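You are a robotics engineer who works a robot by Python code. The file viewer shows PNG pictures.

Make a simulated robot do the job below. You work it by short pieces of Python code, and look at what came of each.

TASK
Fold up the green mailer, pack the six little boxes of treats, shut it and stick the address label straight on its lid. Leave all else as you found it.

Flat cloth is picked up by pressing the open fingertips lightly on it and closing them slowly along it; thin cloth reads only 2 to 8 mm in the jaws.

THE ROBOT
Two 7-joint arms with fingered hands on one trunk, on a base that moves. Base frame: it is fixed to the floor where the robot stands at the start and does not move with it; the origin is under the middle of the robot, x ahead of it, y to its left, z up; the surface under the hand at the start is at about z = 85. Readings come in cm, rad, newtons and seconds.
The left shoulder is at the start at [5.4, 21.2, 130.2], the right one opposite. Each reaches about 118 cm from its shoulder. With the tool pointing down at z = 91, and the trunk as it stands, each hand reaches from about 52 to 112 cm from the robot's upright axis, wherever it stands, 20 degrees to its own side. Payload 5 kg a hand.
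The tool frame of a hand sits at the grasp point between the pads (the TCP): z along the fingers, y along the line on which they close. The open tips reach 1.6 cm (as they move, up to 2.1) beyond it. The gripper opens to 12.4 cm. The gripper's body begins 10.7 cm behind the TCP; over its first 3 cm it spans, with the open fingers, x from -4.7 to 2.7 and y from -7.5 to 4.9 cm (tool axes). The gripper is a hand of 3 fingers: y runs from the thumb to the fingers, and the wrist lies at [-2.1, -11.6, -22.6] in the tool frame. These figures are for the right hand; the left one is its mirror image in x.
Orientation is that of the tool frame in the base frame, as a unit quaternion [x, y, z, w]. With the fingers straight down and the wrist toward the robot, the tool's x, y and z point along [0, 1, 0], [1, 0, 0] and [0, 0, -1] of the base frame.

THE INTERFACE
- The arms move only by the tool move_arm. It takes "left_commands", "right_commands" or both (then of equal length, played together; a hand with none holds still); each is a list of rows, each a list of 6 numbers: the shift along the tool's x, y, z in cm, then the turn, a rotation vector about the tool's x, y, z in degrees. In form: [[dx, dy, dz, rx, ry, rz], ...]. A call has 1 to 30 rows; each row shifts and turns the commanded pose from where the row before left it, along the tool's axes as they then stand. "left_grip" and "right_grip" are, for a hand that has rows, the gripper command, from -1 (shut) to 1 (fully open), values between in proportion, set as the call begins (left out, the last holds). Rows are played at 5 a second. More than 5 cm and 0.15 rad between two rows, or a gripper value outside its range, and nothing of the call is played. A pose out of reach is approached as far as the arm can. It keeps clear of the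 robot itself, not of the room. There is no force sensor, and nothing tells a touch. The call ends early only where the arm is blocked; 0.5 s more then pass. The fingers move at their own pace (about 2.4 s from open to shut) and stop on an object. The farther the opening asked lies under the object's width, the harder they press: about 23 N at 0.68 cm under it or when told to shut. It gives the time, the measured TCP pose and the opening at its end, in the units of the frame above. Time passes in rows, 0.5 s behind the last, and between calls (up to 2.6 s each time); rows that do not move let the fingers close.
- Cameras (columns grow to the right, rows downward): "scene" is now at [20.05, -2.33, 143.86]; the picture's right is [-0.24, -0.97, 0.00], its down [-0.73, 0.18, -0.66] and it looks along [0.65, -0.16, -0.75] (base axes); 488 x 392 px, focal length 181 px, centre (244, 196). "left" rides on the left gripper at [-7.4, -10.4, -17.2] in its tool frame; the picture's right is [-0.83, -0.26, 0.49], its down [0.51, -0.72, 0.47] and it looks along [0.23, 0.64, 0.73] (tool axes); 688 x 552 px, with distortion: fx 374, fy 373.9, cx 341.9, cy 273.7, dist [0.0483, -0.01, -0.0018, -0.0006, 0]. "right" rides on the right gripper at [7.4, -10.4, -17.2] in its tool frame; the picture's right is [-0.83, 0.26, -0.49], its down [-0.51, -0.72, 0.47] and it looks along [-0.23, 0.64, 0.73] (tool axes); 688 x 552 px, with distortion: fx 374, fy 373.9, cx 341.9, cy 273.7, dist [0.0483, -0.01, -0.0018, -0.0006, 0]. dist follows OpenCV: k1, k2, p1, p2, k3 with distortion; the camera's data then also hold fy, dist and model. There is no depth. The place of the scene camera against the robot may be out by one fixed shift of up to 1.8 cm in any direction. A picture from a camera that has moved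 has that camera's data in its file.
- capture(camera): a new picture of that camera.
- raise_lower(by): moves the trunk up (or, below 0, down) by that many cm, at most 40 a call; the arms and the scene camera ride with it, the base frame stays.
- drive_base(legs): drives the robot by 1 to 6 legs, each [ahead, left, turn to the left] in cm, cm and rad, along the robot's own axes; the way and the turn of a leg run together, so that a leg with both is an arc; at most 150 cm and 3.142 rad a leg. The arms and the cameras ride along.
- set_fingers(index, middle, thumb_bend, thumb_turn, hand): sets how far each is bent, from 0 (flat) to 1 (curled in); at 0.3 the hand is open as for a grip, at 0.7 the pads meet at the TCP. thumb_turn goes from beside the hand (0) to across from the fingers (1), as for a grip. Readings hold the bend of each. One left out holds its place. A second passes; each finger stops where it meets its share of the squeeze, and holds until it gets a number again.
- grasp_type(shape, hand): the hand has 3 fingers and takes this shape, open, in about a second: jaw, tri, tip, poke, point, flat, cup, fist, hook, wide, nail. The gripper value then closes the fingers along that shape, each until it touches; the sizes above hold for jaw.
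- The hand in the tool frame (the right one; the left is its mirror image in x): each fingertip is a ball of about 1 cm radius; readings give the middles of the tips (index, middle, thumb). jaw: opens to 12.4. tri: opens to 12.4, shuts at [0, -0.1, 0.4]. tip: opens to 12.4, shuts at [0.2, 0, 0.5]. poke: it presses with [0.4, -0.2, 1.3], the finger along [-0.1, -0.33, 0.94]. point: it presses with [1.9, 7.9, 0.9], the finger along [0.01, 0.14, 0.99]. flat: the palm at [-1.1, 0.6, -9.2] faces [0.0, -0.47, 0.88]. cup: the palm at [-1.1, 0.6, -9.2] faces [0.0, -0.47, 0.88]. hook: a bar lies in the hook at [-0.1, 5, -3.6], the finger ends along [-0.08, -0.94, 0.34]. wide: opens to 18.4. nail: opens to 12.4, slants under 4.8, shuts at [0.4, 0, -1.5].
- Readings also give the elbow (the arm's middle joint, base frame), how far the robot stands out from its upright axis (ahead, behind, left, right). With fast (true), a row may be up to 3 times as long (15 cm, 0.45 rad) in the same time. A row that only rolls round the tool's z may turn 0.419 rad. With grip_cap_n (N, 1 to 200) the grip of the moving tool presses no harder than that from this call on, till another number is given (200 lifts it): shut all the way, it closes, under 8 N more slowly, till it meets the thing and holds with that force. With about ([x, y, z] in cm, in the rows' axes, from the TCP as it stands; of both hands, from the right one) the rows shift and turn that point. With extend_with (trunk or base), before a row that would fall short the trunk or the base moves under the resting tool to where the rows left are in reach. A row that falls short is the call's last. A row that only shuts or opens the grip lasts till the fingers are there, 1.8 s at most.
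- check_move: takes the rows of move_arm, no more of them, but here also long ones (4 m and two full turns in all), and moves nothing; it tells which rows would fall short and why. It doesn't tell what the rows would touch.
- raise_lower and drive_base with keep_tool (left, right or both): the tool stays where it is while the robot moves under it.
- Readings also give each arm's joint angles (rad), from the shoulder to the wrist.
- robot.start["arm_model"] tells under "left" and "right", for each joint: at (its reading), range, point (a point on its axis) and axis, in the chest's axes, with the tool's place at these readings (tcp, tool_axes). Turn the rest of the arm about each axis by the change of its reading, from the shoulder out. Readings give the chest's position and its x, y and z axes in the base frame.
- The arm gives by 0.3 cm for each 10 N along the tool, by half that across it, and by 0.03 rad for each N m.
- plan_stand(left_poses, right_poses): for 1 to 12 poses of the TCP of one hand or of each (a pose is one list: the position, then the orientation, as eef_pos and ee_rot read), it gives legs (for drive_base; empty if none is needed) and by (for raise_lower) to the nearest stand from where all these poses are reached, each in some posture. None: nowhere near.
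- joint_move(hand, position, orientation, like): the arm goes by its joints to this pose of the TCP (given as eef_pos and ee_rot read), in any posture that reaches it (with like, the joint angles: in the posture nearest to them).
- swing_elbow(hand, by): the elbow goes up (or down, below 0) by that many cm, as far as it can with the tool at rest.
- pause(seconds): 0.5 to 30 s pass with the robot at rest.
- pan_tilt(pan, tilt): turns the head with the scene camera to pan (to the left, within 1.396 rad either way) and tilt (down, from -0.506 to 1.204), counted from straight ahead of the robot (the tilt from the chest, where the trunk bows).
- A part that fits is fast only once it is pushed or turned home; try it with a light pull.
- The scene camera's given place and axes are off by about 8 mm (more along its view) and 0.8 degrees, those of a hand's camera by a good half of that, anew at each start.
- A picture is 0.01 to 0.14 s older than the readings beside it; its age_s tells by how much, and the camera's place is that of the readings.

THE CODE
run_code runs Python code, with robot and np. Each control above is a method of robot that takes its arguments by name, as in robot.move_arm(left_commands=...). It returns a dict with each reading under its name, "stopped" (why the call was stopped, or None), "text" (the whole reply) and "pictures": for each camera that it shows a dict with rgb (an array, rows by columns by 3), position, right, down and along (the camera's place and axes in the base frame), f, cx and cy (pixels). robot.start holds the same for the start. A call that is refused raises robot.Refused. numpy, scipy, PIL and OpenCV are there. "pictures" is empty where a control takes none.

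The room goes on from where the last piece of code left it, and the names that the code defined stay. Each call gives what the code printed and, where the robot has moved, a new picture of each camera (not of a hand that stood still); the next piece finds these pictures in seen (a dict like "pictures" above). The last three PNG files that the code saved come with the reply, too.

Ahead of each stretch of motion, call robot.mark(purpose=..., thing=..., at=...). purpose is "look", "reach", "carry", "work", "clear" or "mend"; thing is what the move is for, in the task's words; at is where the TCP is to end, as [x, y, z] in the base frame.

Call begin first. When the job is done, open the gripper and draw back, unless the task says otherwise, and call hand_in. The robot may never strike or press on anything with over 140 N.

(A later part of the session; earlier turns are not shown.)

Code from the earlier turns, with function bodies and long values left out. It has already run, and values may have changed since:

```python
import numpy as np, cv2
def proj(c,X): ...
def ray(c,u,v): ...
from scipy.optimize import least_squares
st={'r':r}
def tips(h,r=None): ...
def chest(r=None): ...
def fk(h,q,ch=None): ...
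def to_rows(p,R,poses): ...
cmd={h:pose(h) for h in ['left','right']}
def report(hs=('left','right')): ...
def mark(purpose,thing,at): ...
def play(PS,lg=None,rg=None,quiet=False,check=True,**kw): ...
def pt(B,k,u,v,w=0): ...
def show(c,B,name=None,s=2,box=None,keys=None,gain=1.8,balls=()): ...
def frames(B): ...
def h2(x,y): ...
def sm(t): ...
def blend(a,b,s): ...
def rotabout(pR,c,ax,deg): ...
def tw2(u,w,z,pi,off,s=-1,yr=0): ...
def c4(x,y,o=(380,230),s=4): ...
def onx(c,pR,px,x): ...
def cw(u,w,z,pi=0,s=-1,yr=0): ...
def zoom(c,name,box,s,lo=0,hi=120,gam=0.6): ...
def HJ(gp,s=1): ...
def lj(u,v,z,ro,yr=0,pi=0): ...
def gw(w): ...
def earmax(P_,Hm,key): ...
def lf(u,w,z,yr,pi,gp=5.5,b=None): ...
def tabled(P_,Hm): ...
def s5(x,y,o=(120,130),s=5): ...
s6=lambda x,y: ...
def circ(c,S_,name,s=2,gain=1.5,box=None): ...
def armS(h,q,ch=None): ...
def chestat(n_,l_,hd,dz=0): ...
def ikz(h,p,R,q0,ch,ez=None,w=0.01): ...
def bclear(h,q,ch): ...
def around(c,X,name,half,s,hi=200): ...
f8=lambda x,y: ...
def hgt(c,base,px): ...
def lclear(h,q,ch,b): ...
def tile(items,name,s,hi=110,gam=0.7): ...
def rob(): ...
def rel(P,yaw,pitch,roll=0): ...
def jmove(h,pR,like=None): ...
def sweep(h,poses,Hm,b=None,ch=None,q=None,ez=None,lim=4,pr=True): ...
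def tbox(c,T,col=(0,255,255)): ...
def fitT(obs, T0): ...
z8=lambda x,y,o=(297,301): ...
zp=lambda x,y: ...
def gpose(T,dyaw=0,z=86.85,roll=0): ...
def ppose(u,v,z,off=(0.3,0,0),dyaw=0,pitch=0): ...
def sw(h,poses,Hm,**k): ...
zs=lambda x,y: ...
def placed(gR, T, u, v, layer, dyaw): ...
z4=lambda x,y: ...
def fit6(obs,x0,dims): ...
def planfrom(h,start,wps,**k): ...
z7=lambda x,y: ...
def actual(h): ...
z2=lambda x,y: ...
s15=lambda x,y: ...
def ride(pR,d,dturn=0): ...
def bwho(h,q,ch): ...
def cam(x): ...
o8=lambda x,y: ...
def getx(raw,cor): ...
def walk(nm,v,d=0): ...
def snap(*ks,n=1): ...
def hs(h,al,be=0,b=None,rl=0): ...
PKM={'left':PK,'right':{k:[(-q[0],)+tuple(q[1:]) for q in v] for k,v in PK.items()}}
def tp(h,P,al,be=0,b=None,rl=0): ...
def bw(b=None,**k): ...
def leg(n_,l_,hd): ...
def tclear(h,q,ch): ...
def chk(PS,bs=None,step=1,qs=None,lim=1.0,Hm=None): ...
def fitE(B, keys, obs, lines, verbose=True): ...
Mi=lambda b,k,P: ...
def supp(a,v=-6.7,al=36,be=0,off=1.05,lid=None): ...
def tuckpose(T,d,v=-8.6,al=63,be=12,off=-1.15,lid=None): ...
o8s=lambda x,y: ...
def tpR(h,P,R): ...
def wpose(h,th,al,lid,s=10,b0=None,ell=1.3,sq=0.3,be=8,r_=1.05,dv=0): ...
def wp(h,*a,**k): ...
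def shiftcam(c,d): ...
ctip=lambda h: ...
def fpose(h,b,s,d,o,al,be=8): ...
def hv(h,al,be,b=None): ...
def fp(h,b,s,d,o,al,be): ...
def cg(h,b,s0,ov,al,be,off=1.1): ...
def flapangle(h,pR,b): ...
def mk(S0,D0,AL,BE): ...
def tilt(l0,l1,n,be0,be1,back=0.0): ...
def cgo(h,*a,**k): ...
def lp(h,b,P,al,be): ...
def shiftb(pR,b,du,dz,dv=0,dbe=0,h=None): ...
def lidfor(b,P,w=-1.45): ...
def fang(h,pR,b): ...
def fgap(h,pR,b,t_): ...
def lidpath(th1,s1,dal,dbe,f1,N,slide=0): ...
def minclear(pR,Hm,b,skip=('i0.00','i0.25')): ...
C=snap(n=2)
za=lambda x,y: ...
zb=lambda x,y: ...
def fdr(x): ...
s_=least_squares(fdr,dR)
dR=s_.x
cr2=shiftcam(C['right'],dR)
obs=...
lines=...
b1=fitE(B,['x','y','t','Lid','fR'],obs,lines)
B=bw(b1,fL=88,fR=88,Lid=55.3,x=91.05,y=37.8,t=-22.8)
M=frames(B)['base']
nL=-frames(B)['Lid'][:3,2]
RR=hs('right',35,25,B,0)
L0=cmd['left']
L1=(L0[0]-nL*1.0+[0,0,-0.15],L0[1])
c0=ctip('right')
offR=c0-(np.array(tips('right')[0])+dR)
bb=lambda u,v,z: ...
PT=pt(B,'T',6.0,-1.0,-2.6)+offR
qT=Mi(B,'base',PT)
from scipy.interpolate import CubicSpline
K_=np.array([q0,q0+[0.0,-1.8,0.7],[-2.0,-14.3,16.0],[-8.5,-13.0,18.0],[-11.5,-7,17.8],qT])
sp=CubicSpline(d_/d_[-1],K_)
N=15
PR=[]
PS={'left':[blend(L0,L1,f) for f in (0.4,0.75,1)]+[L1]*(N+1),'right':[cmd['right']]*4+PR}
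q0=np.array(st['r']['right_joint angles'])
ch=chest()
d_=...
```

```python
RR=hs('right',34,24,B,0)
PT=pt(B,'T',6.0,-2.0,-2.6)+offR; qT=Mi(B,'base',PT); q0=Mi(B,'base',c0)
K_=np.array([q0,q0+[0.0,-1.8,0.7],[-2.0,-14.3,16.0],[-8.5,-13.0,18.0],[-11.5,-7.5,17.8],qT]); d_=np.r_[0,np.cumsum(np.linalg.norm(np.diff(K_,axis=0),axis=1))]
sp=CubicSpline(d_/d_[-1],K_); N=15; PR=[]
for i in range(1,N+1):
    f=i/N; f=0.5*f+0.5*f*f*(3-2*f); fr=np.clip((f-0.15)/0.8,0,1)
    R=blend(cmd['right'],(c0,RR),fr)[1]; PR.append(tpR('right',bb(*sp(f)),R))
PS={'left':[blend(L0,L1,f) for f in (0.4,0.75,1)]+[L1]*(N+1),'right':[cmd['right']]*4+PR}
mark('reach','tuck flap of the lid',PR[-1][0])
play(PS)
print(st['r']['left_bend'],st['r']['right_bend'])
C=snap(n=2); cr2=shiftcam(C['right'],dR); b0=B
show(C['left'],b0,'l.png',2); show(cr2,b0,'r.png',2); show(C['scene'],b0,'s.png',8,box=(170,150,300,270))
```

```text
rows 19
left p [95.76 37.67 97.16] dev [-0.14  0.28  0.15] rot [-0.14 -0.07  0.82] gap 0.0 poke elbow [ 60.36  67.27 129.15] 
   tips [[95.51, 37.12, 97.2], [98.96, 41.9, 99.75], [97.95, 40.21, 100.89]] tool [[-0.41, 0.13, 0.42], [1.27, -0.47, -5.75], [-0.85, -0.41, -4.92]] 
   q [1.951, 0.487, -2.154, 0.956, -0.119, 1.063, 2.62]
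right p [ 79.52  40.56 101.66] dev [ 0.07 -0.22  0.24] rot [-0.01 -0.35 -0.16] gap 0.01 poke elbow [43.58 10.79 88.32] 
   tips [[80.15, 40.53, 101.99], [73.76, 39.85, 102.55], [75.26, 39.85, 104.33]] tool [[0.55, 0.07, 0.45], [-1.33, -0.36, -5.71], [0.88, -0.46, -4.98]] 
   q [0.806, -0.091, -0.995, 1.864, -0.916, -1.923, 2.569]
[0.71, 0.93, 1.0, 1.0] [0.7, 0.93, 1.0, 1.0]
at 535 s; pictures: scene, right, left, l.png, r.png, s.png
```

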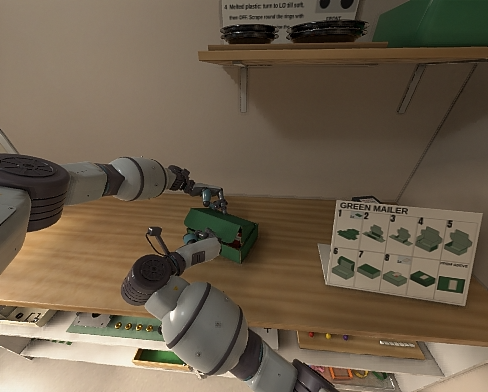

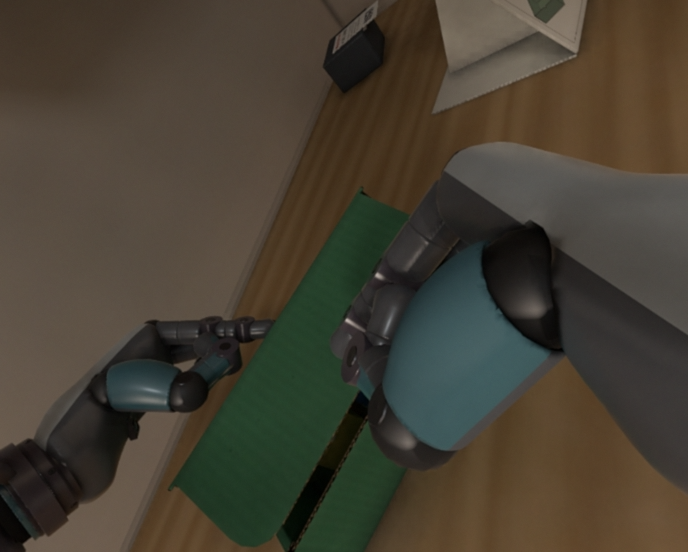

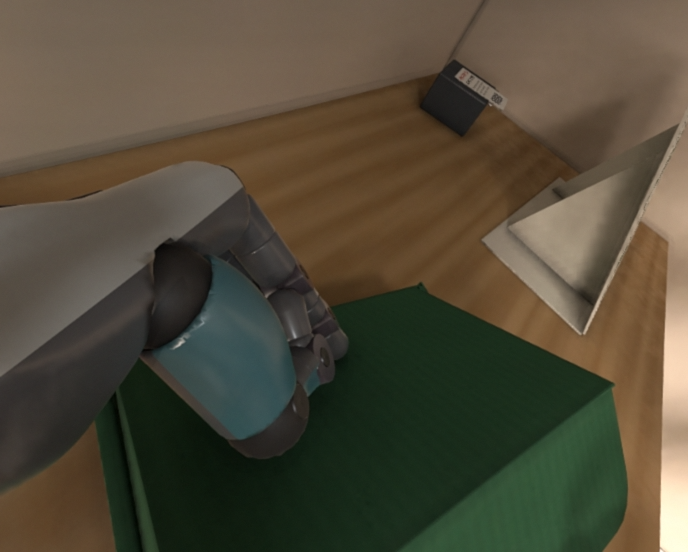

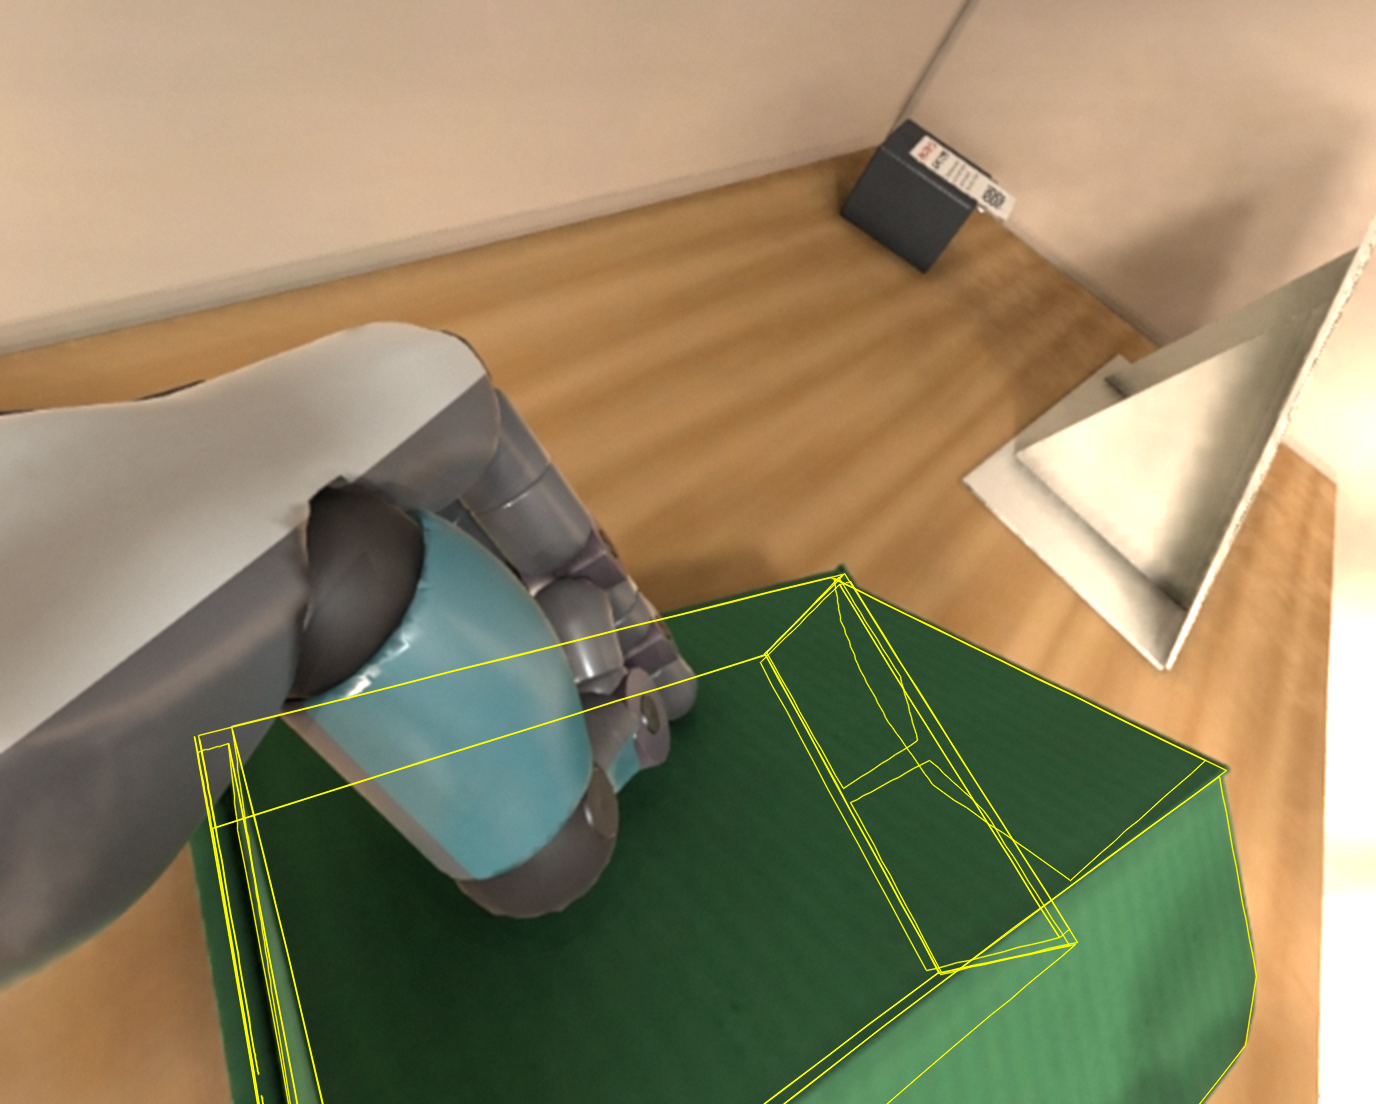

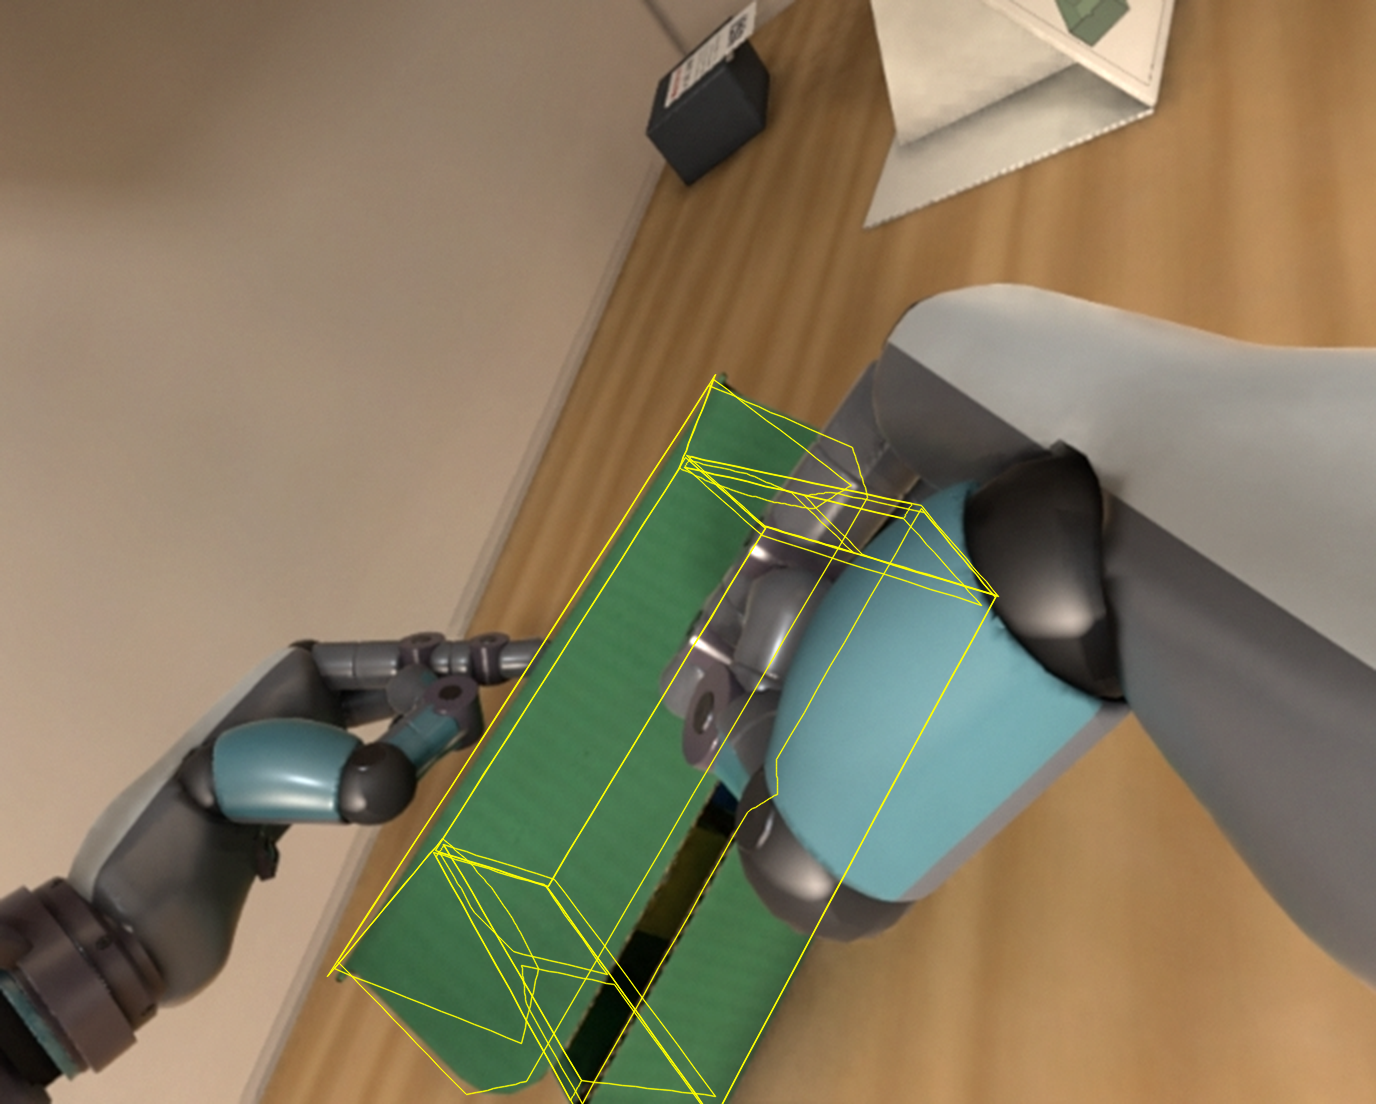

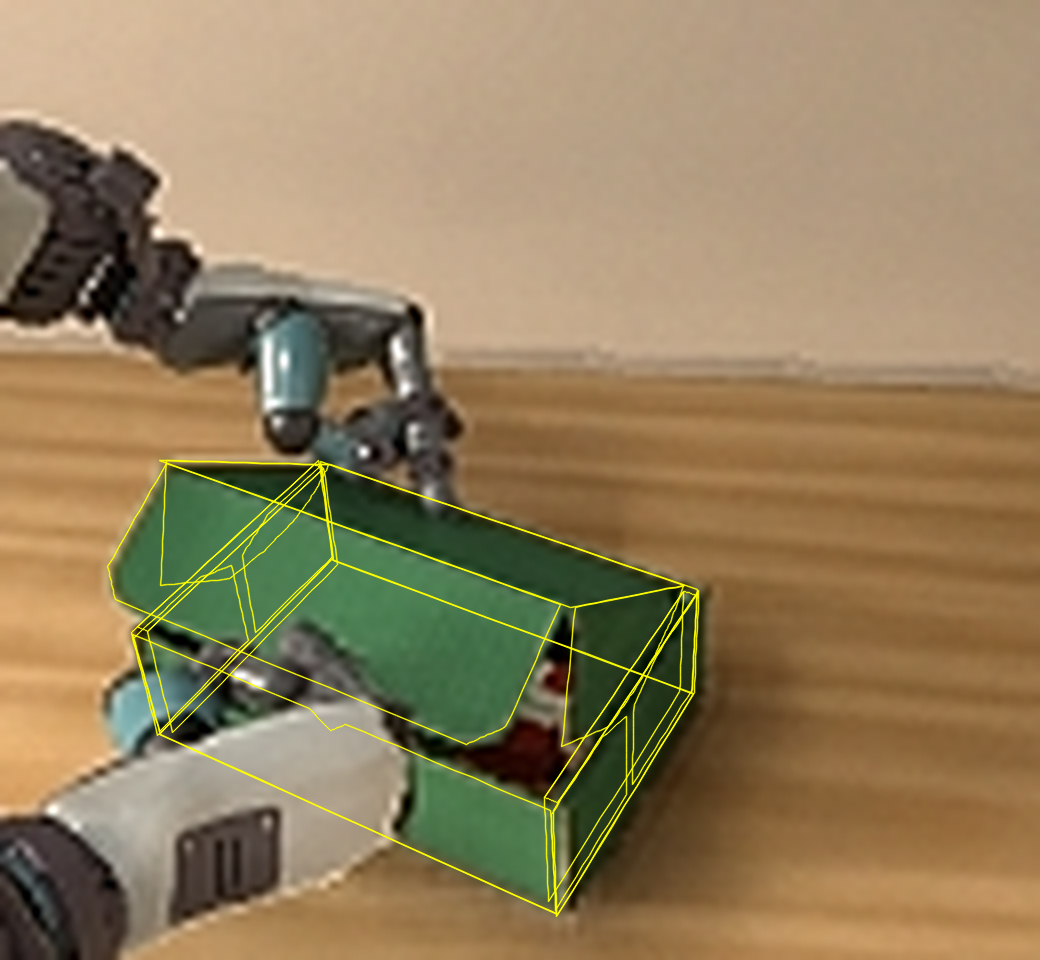

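```python
zoom(C['right'],'a.png',(150,380,420,552),5,0,110,0.6); zoom(C['right'],'b.png',(320,160,440,260),8,0,110,0.6)
print(np.round([2*(np.array(proj(C['right'],x))+.5) for x in [np.array(tips('left')[0]),np.array(tips('left')[2])]],0))
```

```text
[[532. 650.]
 [414. 681.]]
at 535 s; pictures: a.png, b.png
```

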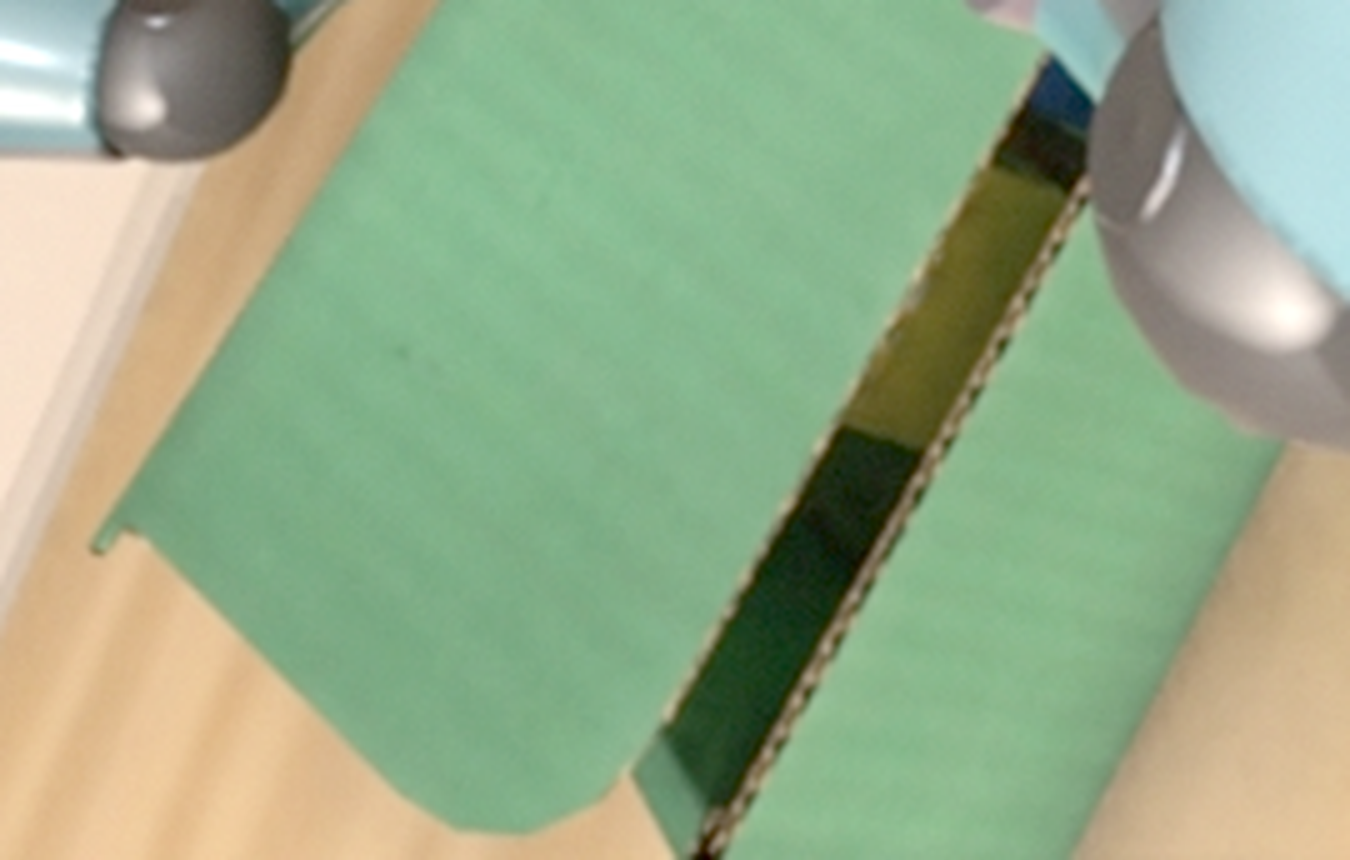

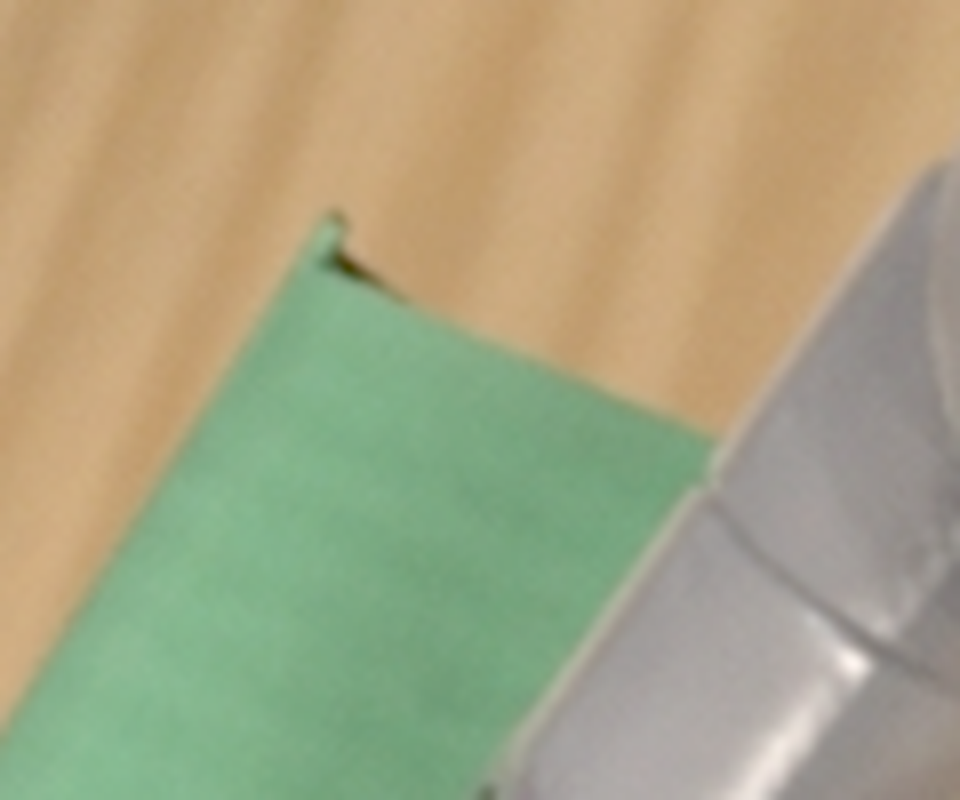

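```python
za=lambda x,y:s5(x,y,(150,380),5); zb=lambda x,y:s5(x,y,(320,160),8)
def fit2(B,keys,mk,d0,wd=3):
    def f(x):
        b=dict(B); b.update(zip(keys,x[3:])); Mx=frames(b); obs,lines=mk(shiftcam(C['right'],x[:3]))
        o=list(np.ravel([proj(c,(Mx[k]@[u,v,0,1])[:3])-[px,py] for c,k,u,v,px,py in obs]))
        for c,k,a,b_,P in lines:
            A_=(Mx[k]@[*a,0,1])[:3]; B_=(Mx[k]@[*b_,0,1])[:3]; n_=np.cross(A_-c['position'],B_-c['position']); n_/=np.linalg.norm(n_)
            for px in P: o.append(c['f']*(ray(c,*px)@n_))
        return np.r_[o,wd*(x[:3]-d0),0.02*(x[3:]-[B[k] for k in keys])]
    s=least_squares(f,np.r_[d0,[B[k] for k in keys]],loss='soft_l1',f_scale=2); b=dict(B); b.update(zip(keys,map(float,s.x[3:])))
    print('dR',s.x[:3].round(2),{k:round(b[k],2) for k in keys},'res',np.round(s.fun[:-len(keys)-3],1)); return b,s.x[:3]
def mk(cr):
    obs=[(cr,'Lid',15.85,11.75,*za(100,552)),(cr,'Lid',15.85,-11.75,*zb(338,214)),(cr,'F',-7.84,12.5,*za(712,848)),
         (C['left'],'Lid',15.85,-11.75,*h2(1226,768)),(C['left'],'Lid',0,-11.75,*h2(838,573)),
         (C['scene'],'F',0,-12.5,*o8s(564,907))]
    lines=[(cr,'T',(7.1,-9),(7.1,9),[za(670,715),za(1040,60)]),(cr,'T',(0,11.25),(5.8,11.25),[za(160,550),za(390,780)]),(cr,'F',(-7.84,2),(-7.84,12),[za(1080,195),za(800,695)]),(cr,'F',(0,2),(0,12),[za(1280,450),za(1075,850)]),
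           (C['left'],'Lid',(0,11.75),(15,11.75),[h2(243,830),h2(312,1100)]),(C['left'],'Lid',(15.85,-11),(15.85,11),[h2(830,1080),h2(1100,865)]),(C['left'],'T',(0,-11.25),(5.8,-11.25),[h2(1235,870),h2(1253,970)])]
    return obs,lines
b1,d1=fit2(B,['x','y','t','Lid','T'],mk,np.zeros(3))
print(Mi(b1,'Lid',np.array(tips('left')[0])).round(2),Mi(b1,'T',np.array(tips('right')[0])+d1).round(2))
```

```text
dR [ 0.21 -0.12 -0.22] {'x': 91.1, 'y': 37.87, 't': -22.15, 'Lid': 56.29, 'T': 64.11} res [ 0.4 -1.  -0.3  0.3  0.6  3.8 -3.2  3.1 -5.7  1.  -0.8  0.5 -2.1 -2.1  0.6  0.2  1.   1.4  0.1 -0.2  2.2  1.1  0.1  0.3 -1.3 -0.4]
[ 5.54  0.98 -1.21] [ 5.48 -1.7  -2.74]
at 535 s; pictures: none, as the robot has not moved
```

```python
B=b1; dR=d1; M=frames(B)['base']; u_=M[:3,0]; v_=M[:3,1]
offR=ctip('right')-(np.array(tips('right')[0])+dR); print(offR.round(2))
RR=hs('right',36,22,B,0); R0=cmd['right']
PR=[]; bs=[]
seq=[(64,5.7,-1.9),(65,5.9,-1.1)]+[(T_,5.9-0.4*(T_-65)/40,-1.1) for T_ in np.linspace(65,105,9)[1:]]
for i,(T_,d_,w_) in enumerate(seq):
    b=bw(B,T=T_); bs.append(b); R=blend(R0,(R0[0],RR),min(1,(i+1)/6))[1]
    PR.append(tpR('right',pt(b,'T',d_,-1.7,w_)+offR,R)); print(T_,Mi(b,'base',pt(b,'T',d_,-1.7,w_)).round(2),Mi(b,'base',pt(b,'T',7.1,0,0)).round(2))
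PS={'right':PR,'left':[cmd['left']]*len(PR)}
chk(PS,bs,step=3,lim=0.8)
print(robot.check_move(right_commands=to_rows(*cmd['right'],PR))['text'][:400])
```

```text
[-0.33  0.31 -0.09]
64 [-10.69  -1.7   15.74] [-10.98   0.    13.4 ]
65 [-10.44  -1.7   14.85] [-10.92   0.    13.29]
70.0 [-10.2   -1.7   14.39] [-10.59   0.    12.77]
75.0 [-9.93 -1.7  13.96] [-10.21   0.    12.28]
80.0 [-9.62 -1.7  13.56] [-9.79  0.   11.83]
85.0 [-9.28 -1.7  13.19] [-9.33  0.   11.41]
90.0 [-8.91 -1.7  12.86] [-8.84  0.   11.04]
95.0 [-8.52 -1.7  12.56] [-8.31  0.   10.71]
100.0 [-8.11 -1.7  12.29] [-7.76  0.   10.42]
105.0 [-7.68 -1.7  12.07] [-7.19  0.   10.19]
0 hh 13.6  | r e0.0 el[43. 10. 88.] q5 -1.9 q6 2.6 bd 26 tb 9 {} | l e0.0 el[ 61.  66. 129.] q5 1.1 q6 2.6 bd 41 tb 10 {'Lid:i0.00': 0.18}
3 hh 14.8  | r e0.0 el[43.  9. 88.] q5 -1.9 q6 2.6 bd 25 tb 8 {'T:i0.00': 0.21} | l e0.0 el[ 61.  66. 129.] q5 1.1 q6 2.6 bd 41 tb 10 {'Lid:i0.00': 0.18}
6 hh 15.0  | r e0.0 el[43.  8. 88.] q5 -1.8 q6 2.6 bd 25 tb 7 {'T:i0.00': 0.32} | l e0.0 el[ 61.  66. 129.] q5 1.1 q6 2.6 bd 41 tb 10 {'Lid:i0.00': 0.18}
9 hh 14.9  | r e0.0 el[43.  7. 88.] q5 -1.8 q6 2.7 bd 25 tb 7 {'T:i0.00': 0.4} | l e0.0 el[ 61.  66. 129.] q5 1.1 q6 2.6 bd 41 tb 10 {'Lid:i0.00': 0.18}
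every row is in reach
right fingertips at the last pose, as now bent (base frame): [[91.1, 12.5, 97.3], [84.8, 13.5, 97.8], [86.1, 13.2, 99.6]]
at 535 s; pictures: scene
```

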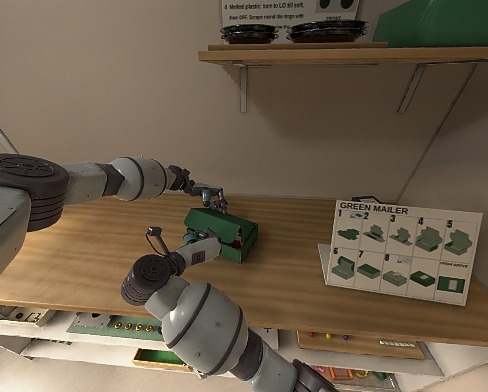

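```python
mark('work','tuck flap of the lid',PR[-1][0])
play({'right':PR}); report(['left'])
print(st['r']['left_bend'],st['r']['right_bend'])
C=snap(n=2); cr2=shiftcam(C['right'],dR); b0=bs[-1]
show(C['left'],b0,'l.png',2); show(cr2,b0,'r.png',2); show(C['scene'],b0,'s.png',8,box=(170,150,300,270))
```

```text
rows 10
right p [82.36 39.43 96.99] dev [-0.07 -0.1   0.09] rot [-0.08 -0.39 -0.04] gap 0.01 poke elbow [43.18  6.99 87.78] 
   tips [[82.98, 39.43, 97.34], [76.61, 38.44, 97.69], [78.01, 38.51, 99.52]] tool [[0.55, 0.07, 0.45], [-1.33, -0.36, -5.71], [0.87, -0.44, -5.02]] 
   q [0.784, -0.017, -0.986, 1.812, -0.876, -1.785, 2.651]
left p [95.71 37.82 97.02] dev [-0.19  0.43  0.01] rot [-0.08 -0.15  0.83] gap 0.0 poke elbow [ 60.19  66.9  129.12] 
   tips [[95.63, 37.12, 97.04], [98.91, 42.05, 99.62], [97.89, 40.36, 100.75]] tool [[-0.43, 0.36, 0.43], [1.27, -0.47, -5.75], [-0.85, -0.41, -4.92]] 
   q [1.95, 0.485, -2.155, 0.956, -0.119, 1.063, 2.618]
[0.7, 0.93, 1.0, 1.0] [0.71, 0.93, 1.0, 1.0]
at 538 s; pictures: scene, right, l.png, r.png, s.png
```

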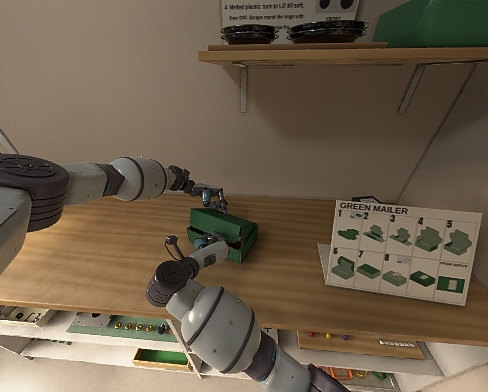

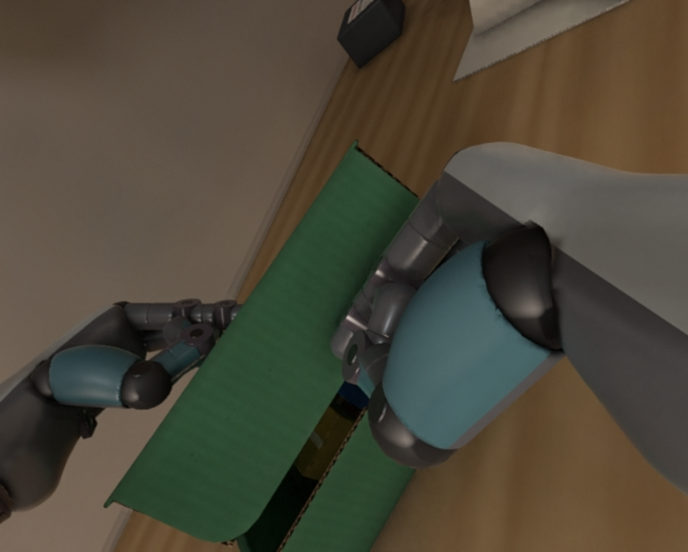

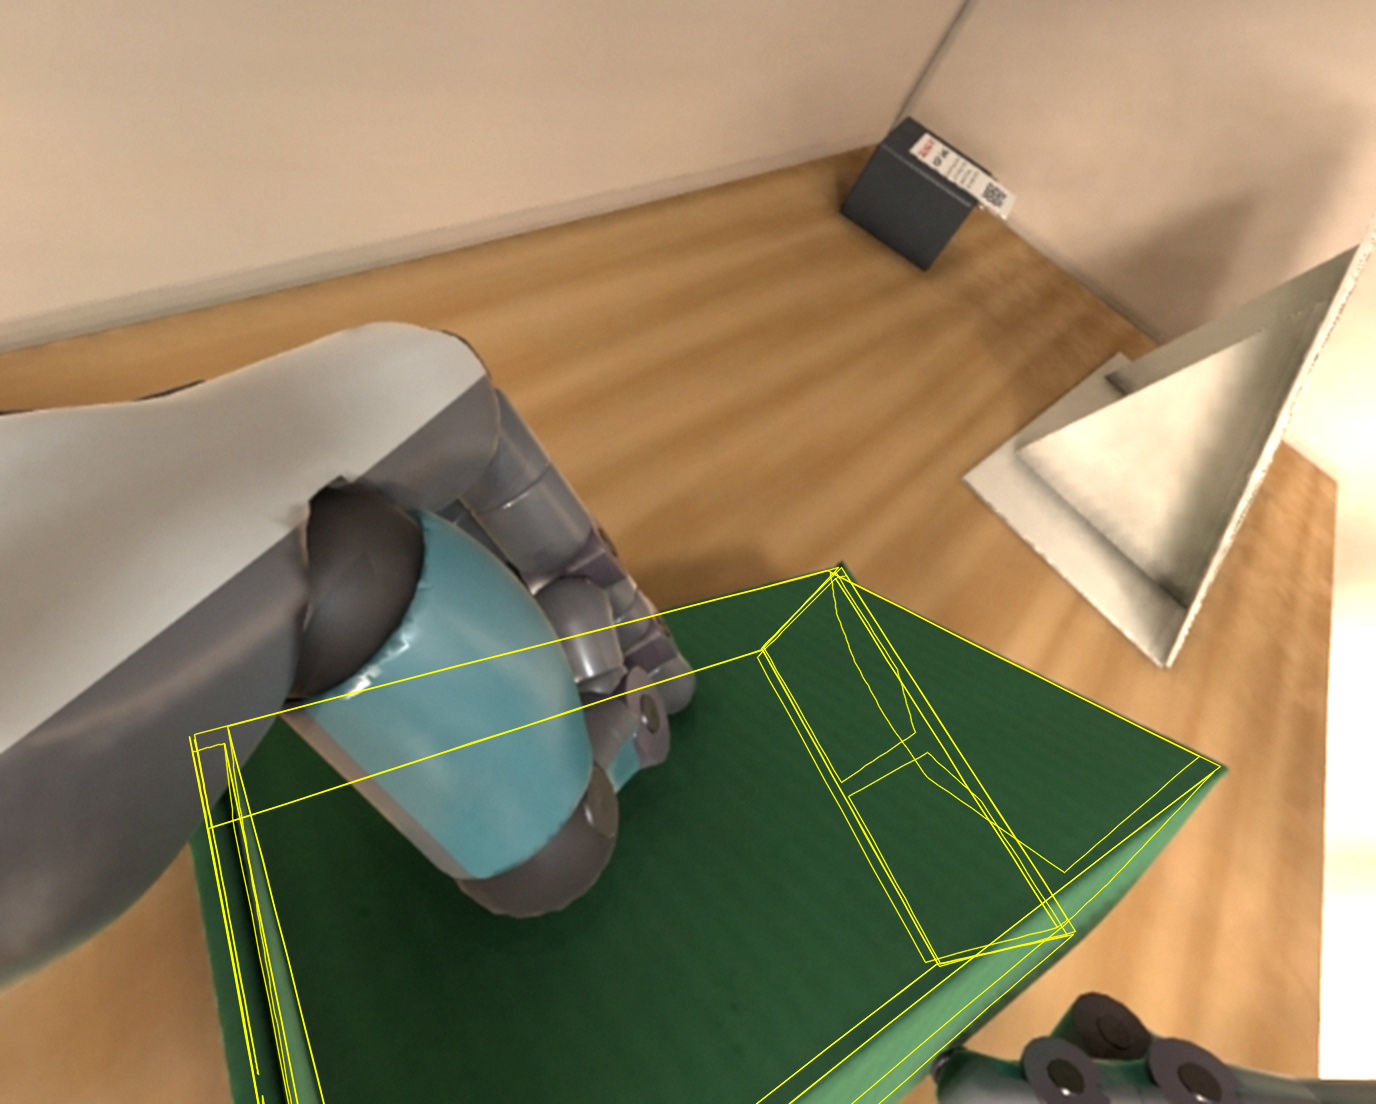

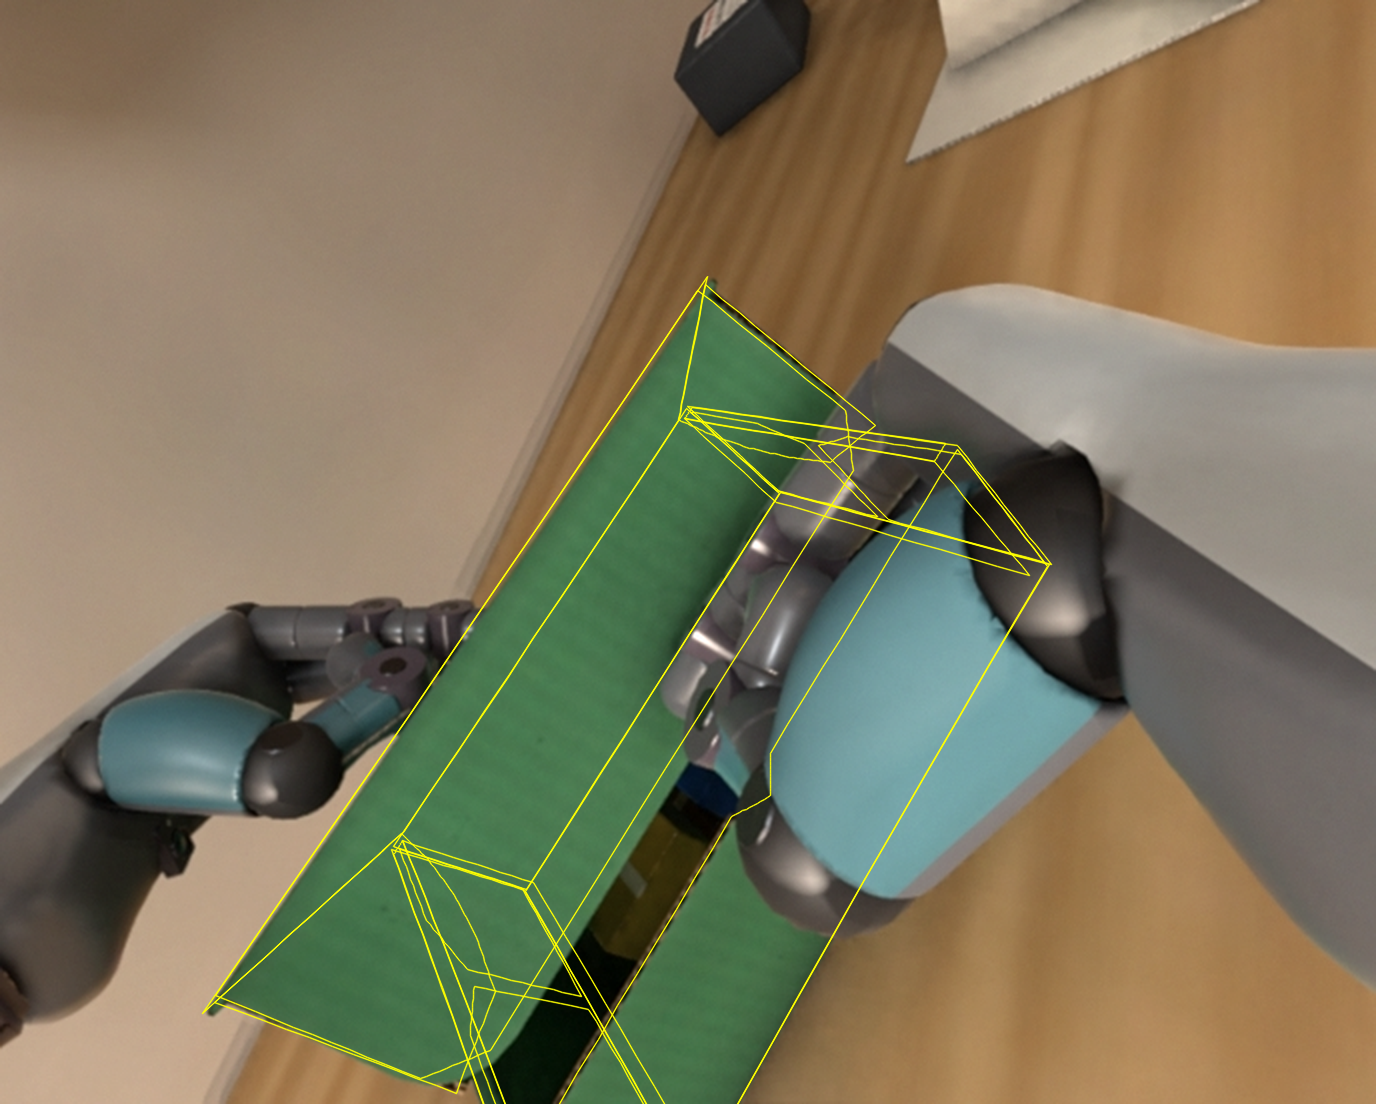

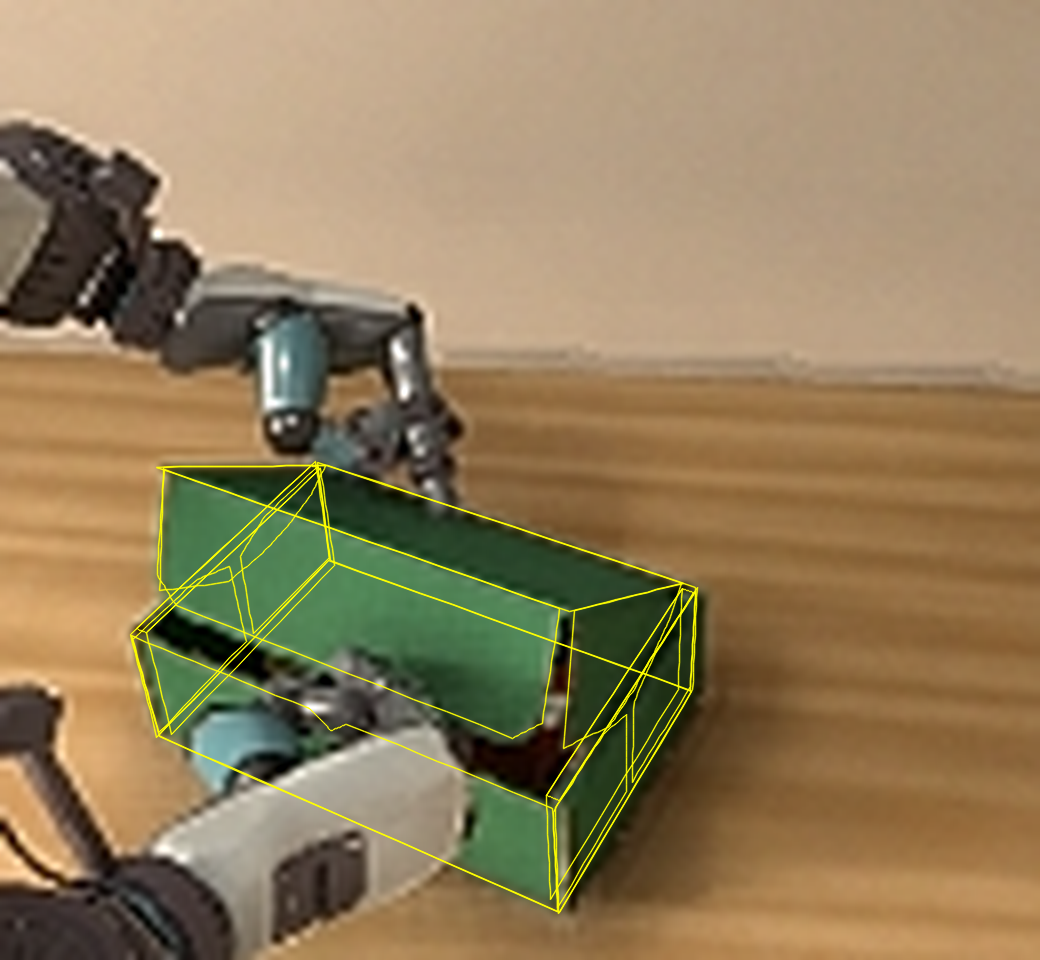

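```python
def mk(cr):
    obs=[(cr,'Lid',15.85,11.75,*h2(210,1014)),(cr,'Lid',15.85,-11.75,*h2(713,281)),
         (C['left'],'Lid',15.85,-11.75,*h2(1227,768)),(C['left'],'Lid',0,-11.75,*h2(838,570)),
         (C['scene'],'F',0,-12.5,*o8s(564,907))]
    lines=[(cr,'T',(7.1,-9),(7.1,9),[h2(690,760),h2(515,1040)]),(cr,'F',(-7.84,2),(-7.84,12),[h2(725,828),h2(570,1090)]),(cr,'F',(0,2),(0,12),[h2(828,938),h2(742,1095)]),
           (C['left'],'Lid',(0,11.75),(15,11.75),[h2(243,830),h2(312,1100)]),(C['left'],'Lid',(15.85,-11),(15.85,11),[h2(830,1080),h2(1100,865)]),(C['left'],'T',(7.1,-9),(7.1,9),[h2(1050,973),h2(900,1095)])]
    return obs,lines
b1,d1=fit2(b0,['x','y','t','Lid','T'],mk,dR)
print(Mi(b1,'Lid',np.array(tips('left')[0])).round(2),Mi(b1,'T',np.array(tips('right')[0])+d1).round(2), Mi(b1,'base',np.array(tips('right')[0])+d1).round(2),Mi(b1,'base',pt(b1,'T',7.1,0,0)).round(2),Mi(b1,'base',pt(b1,'F',-7.84,5,0)).round(2))
zoom(C['left'],'a.png',(400,360,688,552),4,0,140,0.6); zoom(C['right'],'b.png',(90,400,400,552),4,0,110,0.6)
```

```text
dR [ 0.17  0.03 -0.09] {'x': 91.09, 'y': 37.98, 't': -22.19, 'Lid': 56.63, 'T': 100.16} res [ 0.6  0.3 -0.4 -0.  -3.8  2.2 -5.9  1.2 -1.1  0.5 -1.7 -1.1  0.9 -0.1  1.6  0.5  1.9  0.8 -0.4 -0.2 -0.7  1.9]
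[ 5.31  0.92 -1.2 ] [ 5.59 -1.63 -0.85] [-7.91 -1.63 12.05] [-7.76 -0.   10.32] [-8.24  5.    7.84]
at 538 s; pictures: a.png, b.png
```

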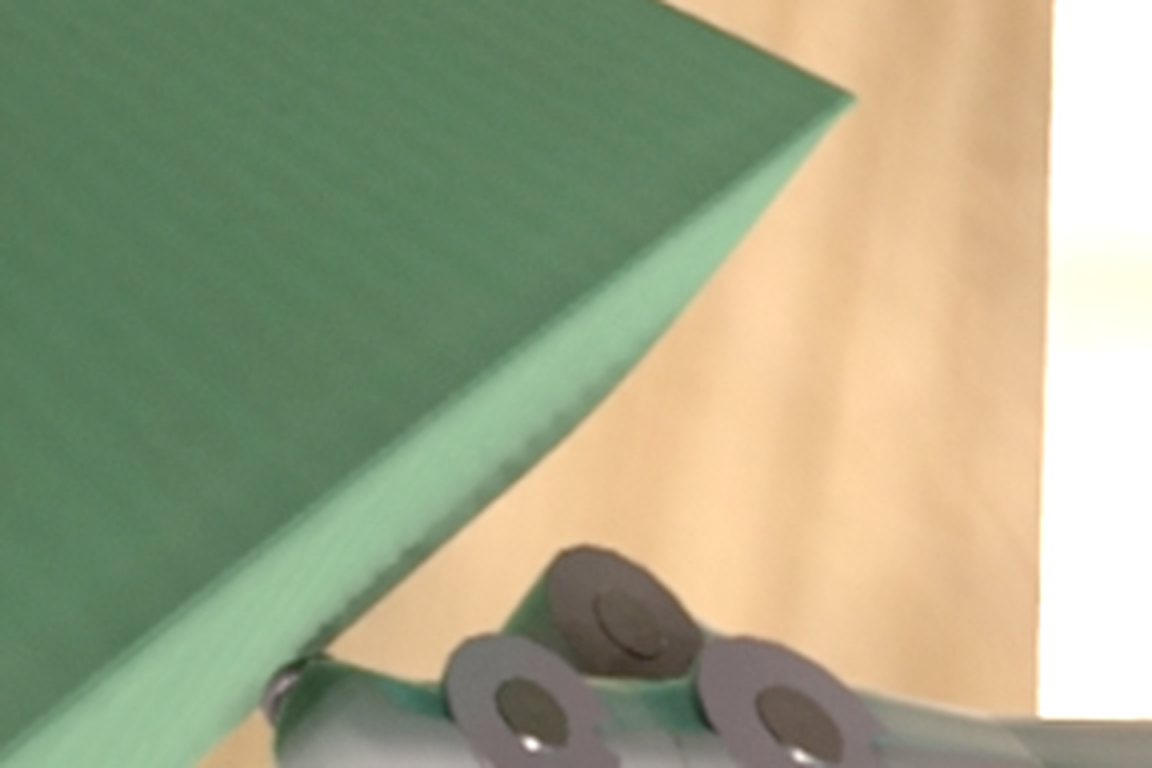

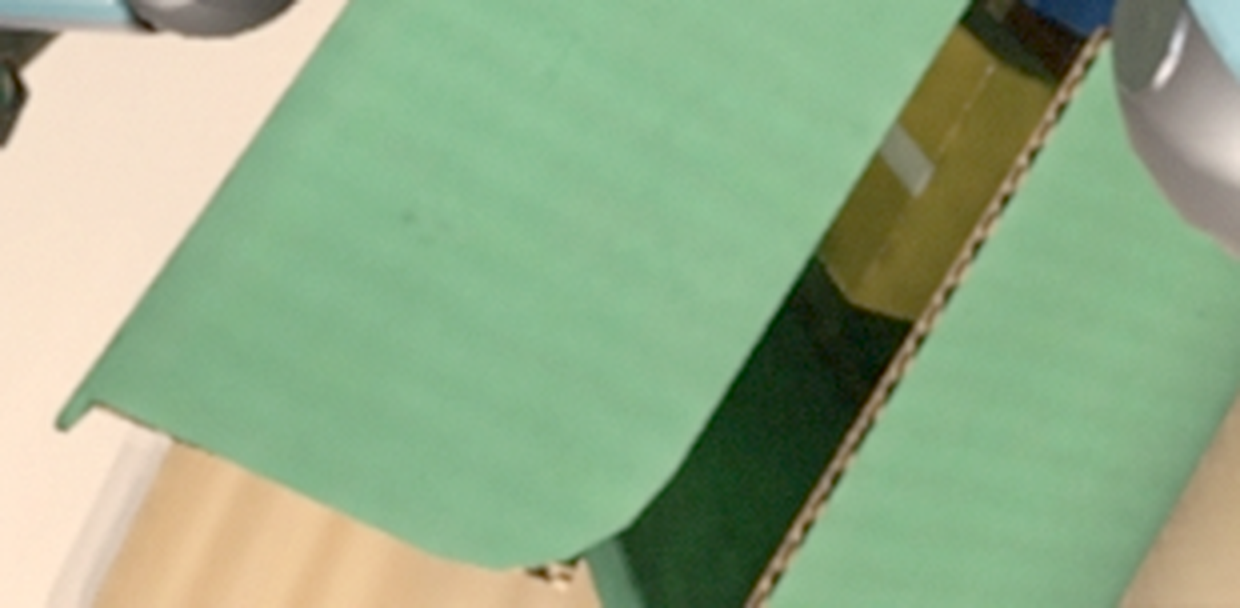

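```python
B=b1; dR=d1; M=frames(B)['base']; u_=M[:3,0]; v_=M[:3,1]
PRt=np.array(tips('right')[0])+dR; PLt=np.array(tips('left')[0]); qL=Mi(B,'Lid',PLt); qR=Mi(B,'T',PRt)
seq=[(56.6,103,5.6),(57,106,5.6),(58.5,107,5.5),(60.5,107,5.3),(62.5,107,5.1),(64.5,106.5,4.8),(66.5,105.5,4.4),(68.5,104,3.9),(70.5,102.5,3.4),(72,101,3.0)]
PS={'left':[],'right':[]}; TT={'left':[],'right':[]}; bs=[]
for th_,T_,d_ in seq:
    b=bw(B,Lid=th_,T=T_); bs.append(b)
    dl=pt(b,'Lid',qL[0]+0.02*(th_-56.6),qL[1],qL[2])-PLt; dr=pt(b,'T',d_,qR[1],qR[2])-PRt
    PS['left'].append((cmd['left'][0]+dl,cmd['left'][1])); PS['right'].append((cmd['right'][0]+dr,cmd['right'][1]))
    TT['left'].append((actual('left')[0]+dl,actual('left')[1])); TT['right'].append((actual('right')[0]+dR+dr,actual('right')[1]))
    print(th_,T_,'R',Mi(b,'base',PRt+dr).round(2),'tuck tip',Mi(b,'base',pt(b,'T',7.1,0,0)).round(2),'L',Mi(b,'base',PLt+dl).round(2))
chk(TT,bs,step=3,lim=1.2)
```

```text
56.6 103 R [-7.67 -1.63 11.9 ] tuck tip [-7.43  0.   10.19] L [ 4.54  0.92 11.84]
57 106 R [-7.44 -1.63 11.65] tuck tip [-7.1  -0.    9.96] L [ 4.5   0.92 11.82]
58.5 107 R [-7.42 -1.63 11.29] tuck tip [-7.03 -0.    9.52] L [ 4.37  0.92 11.73]
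60.5 107 R [-7.48 -1.63 10.94] tuck tip [-7.08  0.    8.99] L [ 4.21  0.92 11.62]
62.5 107 R [-7.54 -1.63 10.58] tuck tip [-7.11 -0.    8.45] L [ 4.04  0.92 11.49]
64.5 106.5 R [-7.62 -1.63 10.34] tuck tip [-7.18 -0.    7.93] L [ 3.88  0.92 11.36]
66.5 105.5 R [-7.71 -1.63 10.21] tuck tip [-7.3  -0.    7.41] L [ 3.72  0.92 11.22]
68.5 104 R [-7.82 -1.63 10.18] tuck tip [-7.46 -0.    6.89] L [ 3.57  0.92 11.08]
70.5 102.5 R [-7.92 -1.63 10.15] tuck tip [-7.6  -0.    6.37] L [ 3.43  0.92 10.93]
72 101 R [-8.01 -1.63 10.16] tuck tip [-7.74  0.    5.98] L [ 3.32  0.92 10.81]
0 hh 15.0  | l e0.0 el[ 61.  67. 129.] q5 1.1 q6 2.6 bd 41 tb 10 {'Lid:i0.00': -0.11, 'Lid:t2.00': 1.03} | r e0.0 el[43.  7. 88.] q5 -1.8 q6 2.7 bd 25 tb 6 {'T:i0.00': -0.29, 'T:m2.00': 1.06}
3 hh 14.9  | l e0.0 el[ 60.  67. 129.] q5 1.1 q6 2.6 bd 41 tb 10 {'Lid:i0.00': -0.1} | r e0.0 el[43.  7. 87.] q5 -1.8 q6 2.7 bd 25 tb 6 {'T:i0.00': -0.25, 'F:m2.00': 0.8}
6 hh 14.7  | l e0.0 el[ 60.  67. 129.] q5 1.1 q6 2.6 bd 41 tb 10 {'Lid:i0.00': -0.09} | r e0.0 el[43.  7. 87.] q5 -1.8 q6 2.7 bd 25 tb 5 {'T:i0.00': -0.23, 'F:i0.00': 1.01, 'F:m2.00': 0.51}
9 hh 14.6  | l e0.0 el[ 60.  68. 129.] q5 1.1 q6 2.6 bd 41 tb 9 {'Lid:i0.00': -0.08} | r e0.0 el[42.  7. 87.] q5 -1.8 q6 2.7 bd 25 tb 6 {'T:i0.00': -0.22, 'F:i0.00': 0.92, 'F:m2.00': 0.75}
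at 538 s; pictures: none, as the robot has not moved
```

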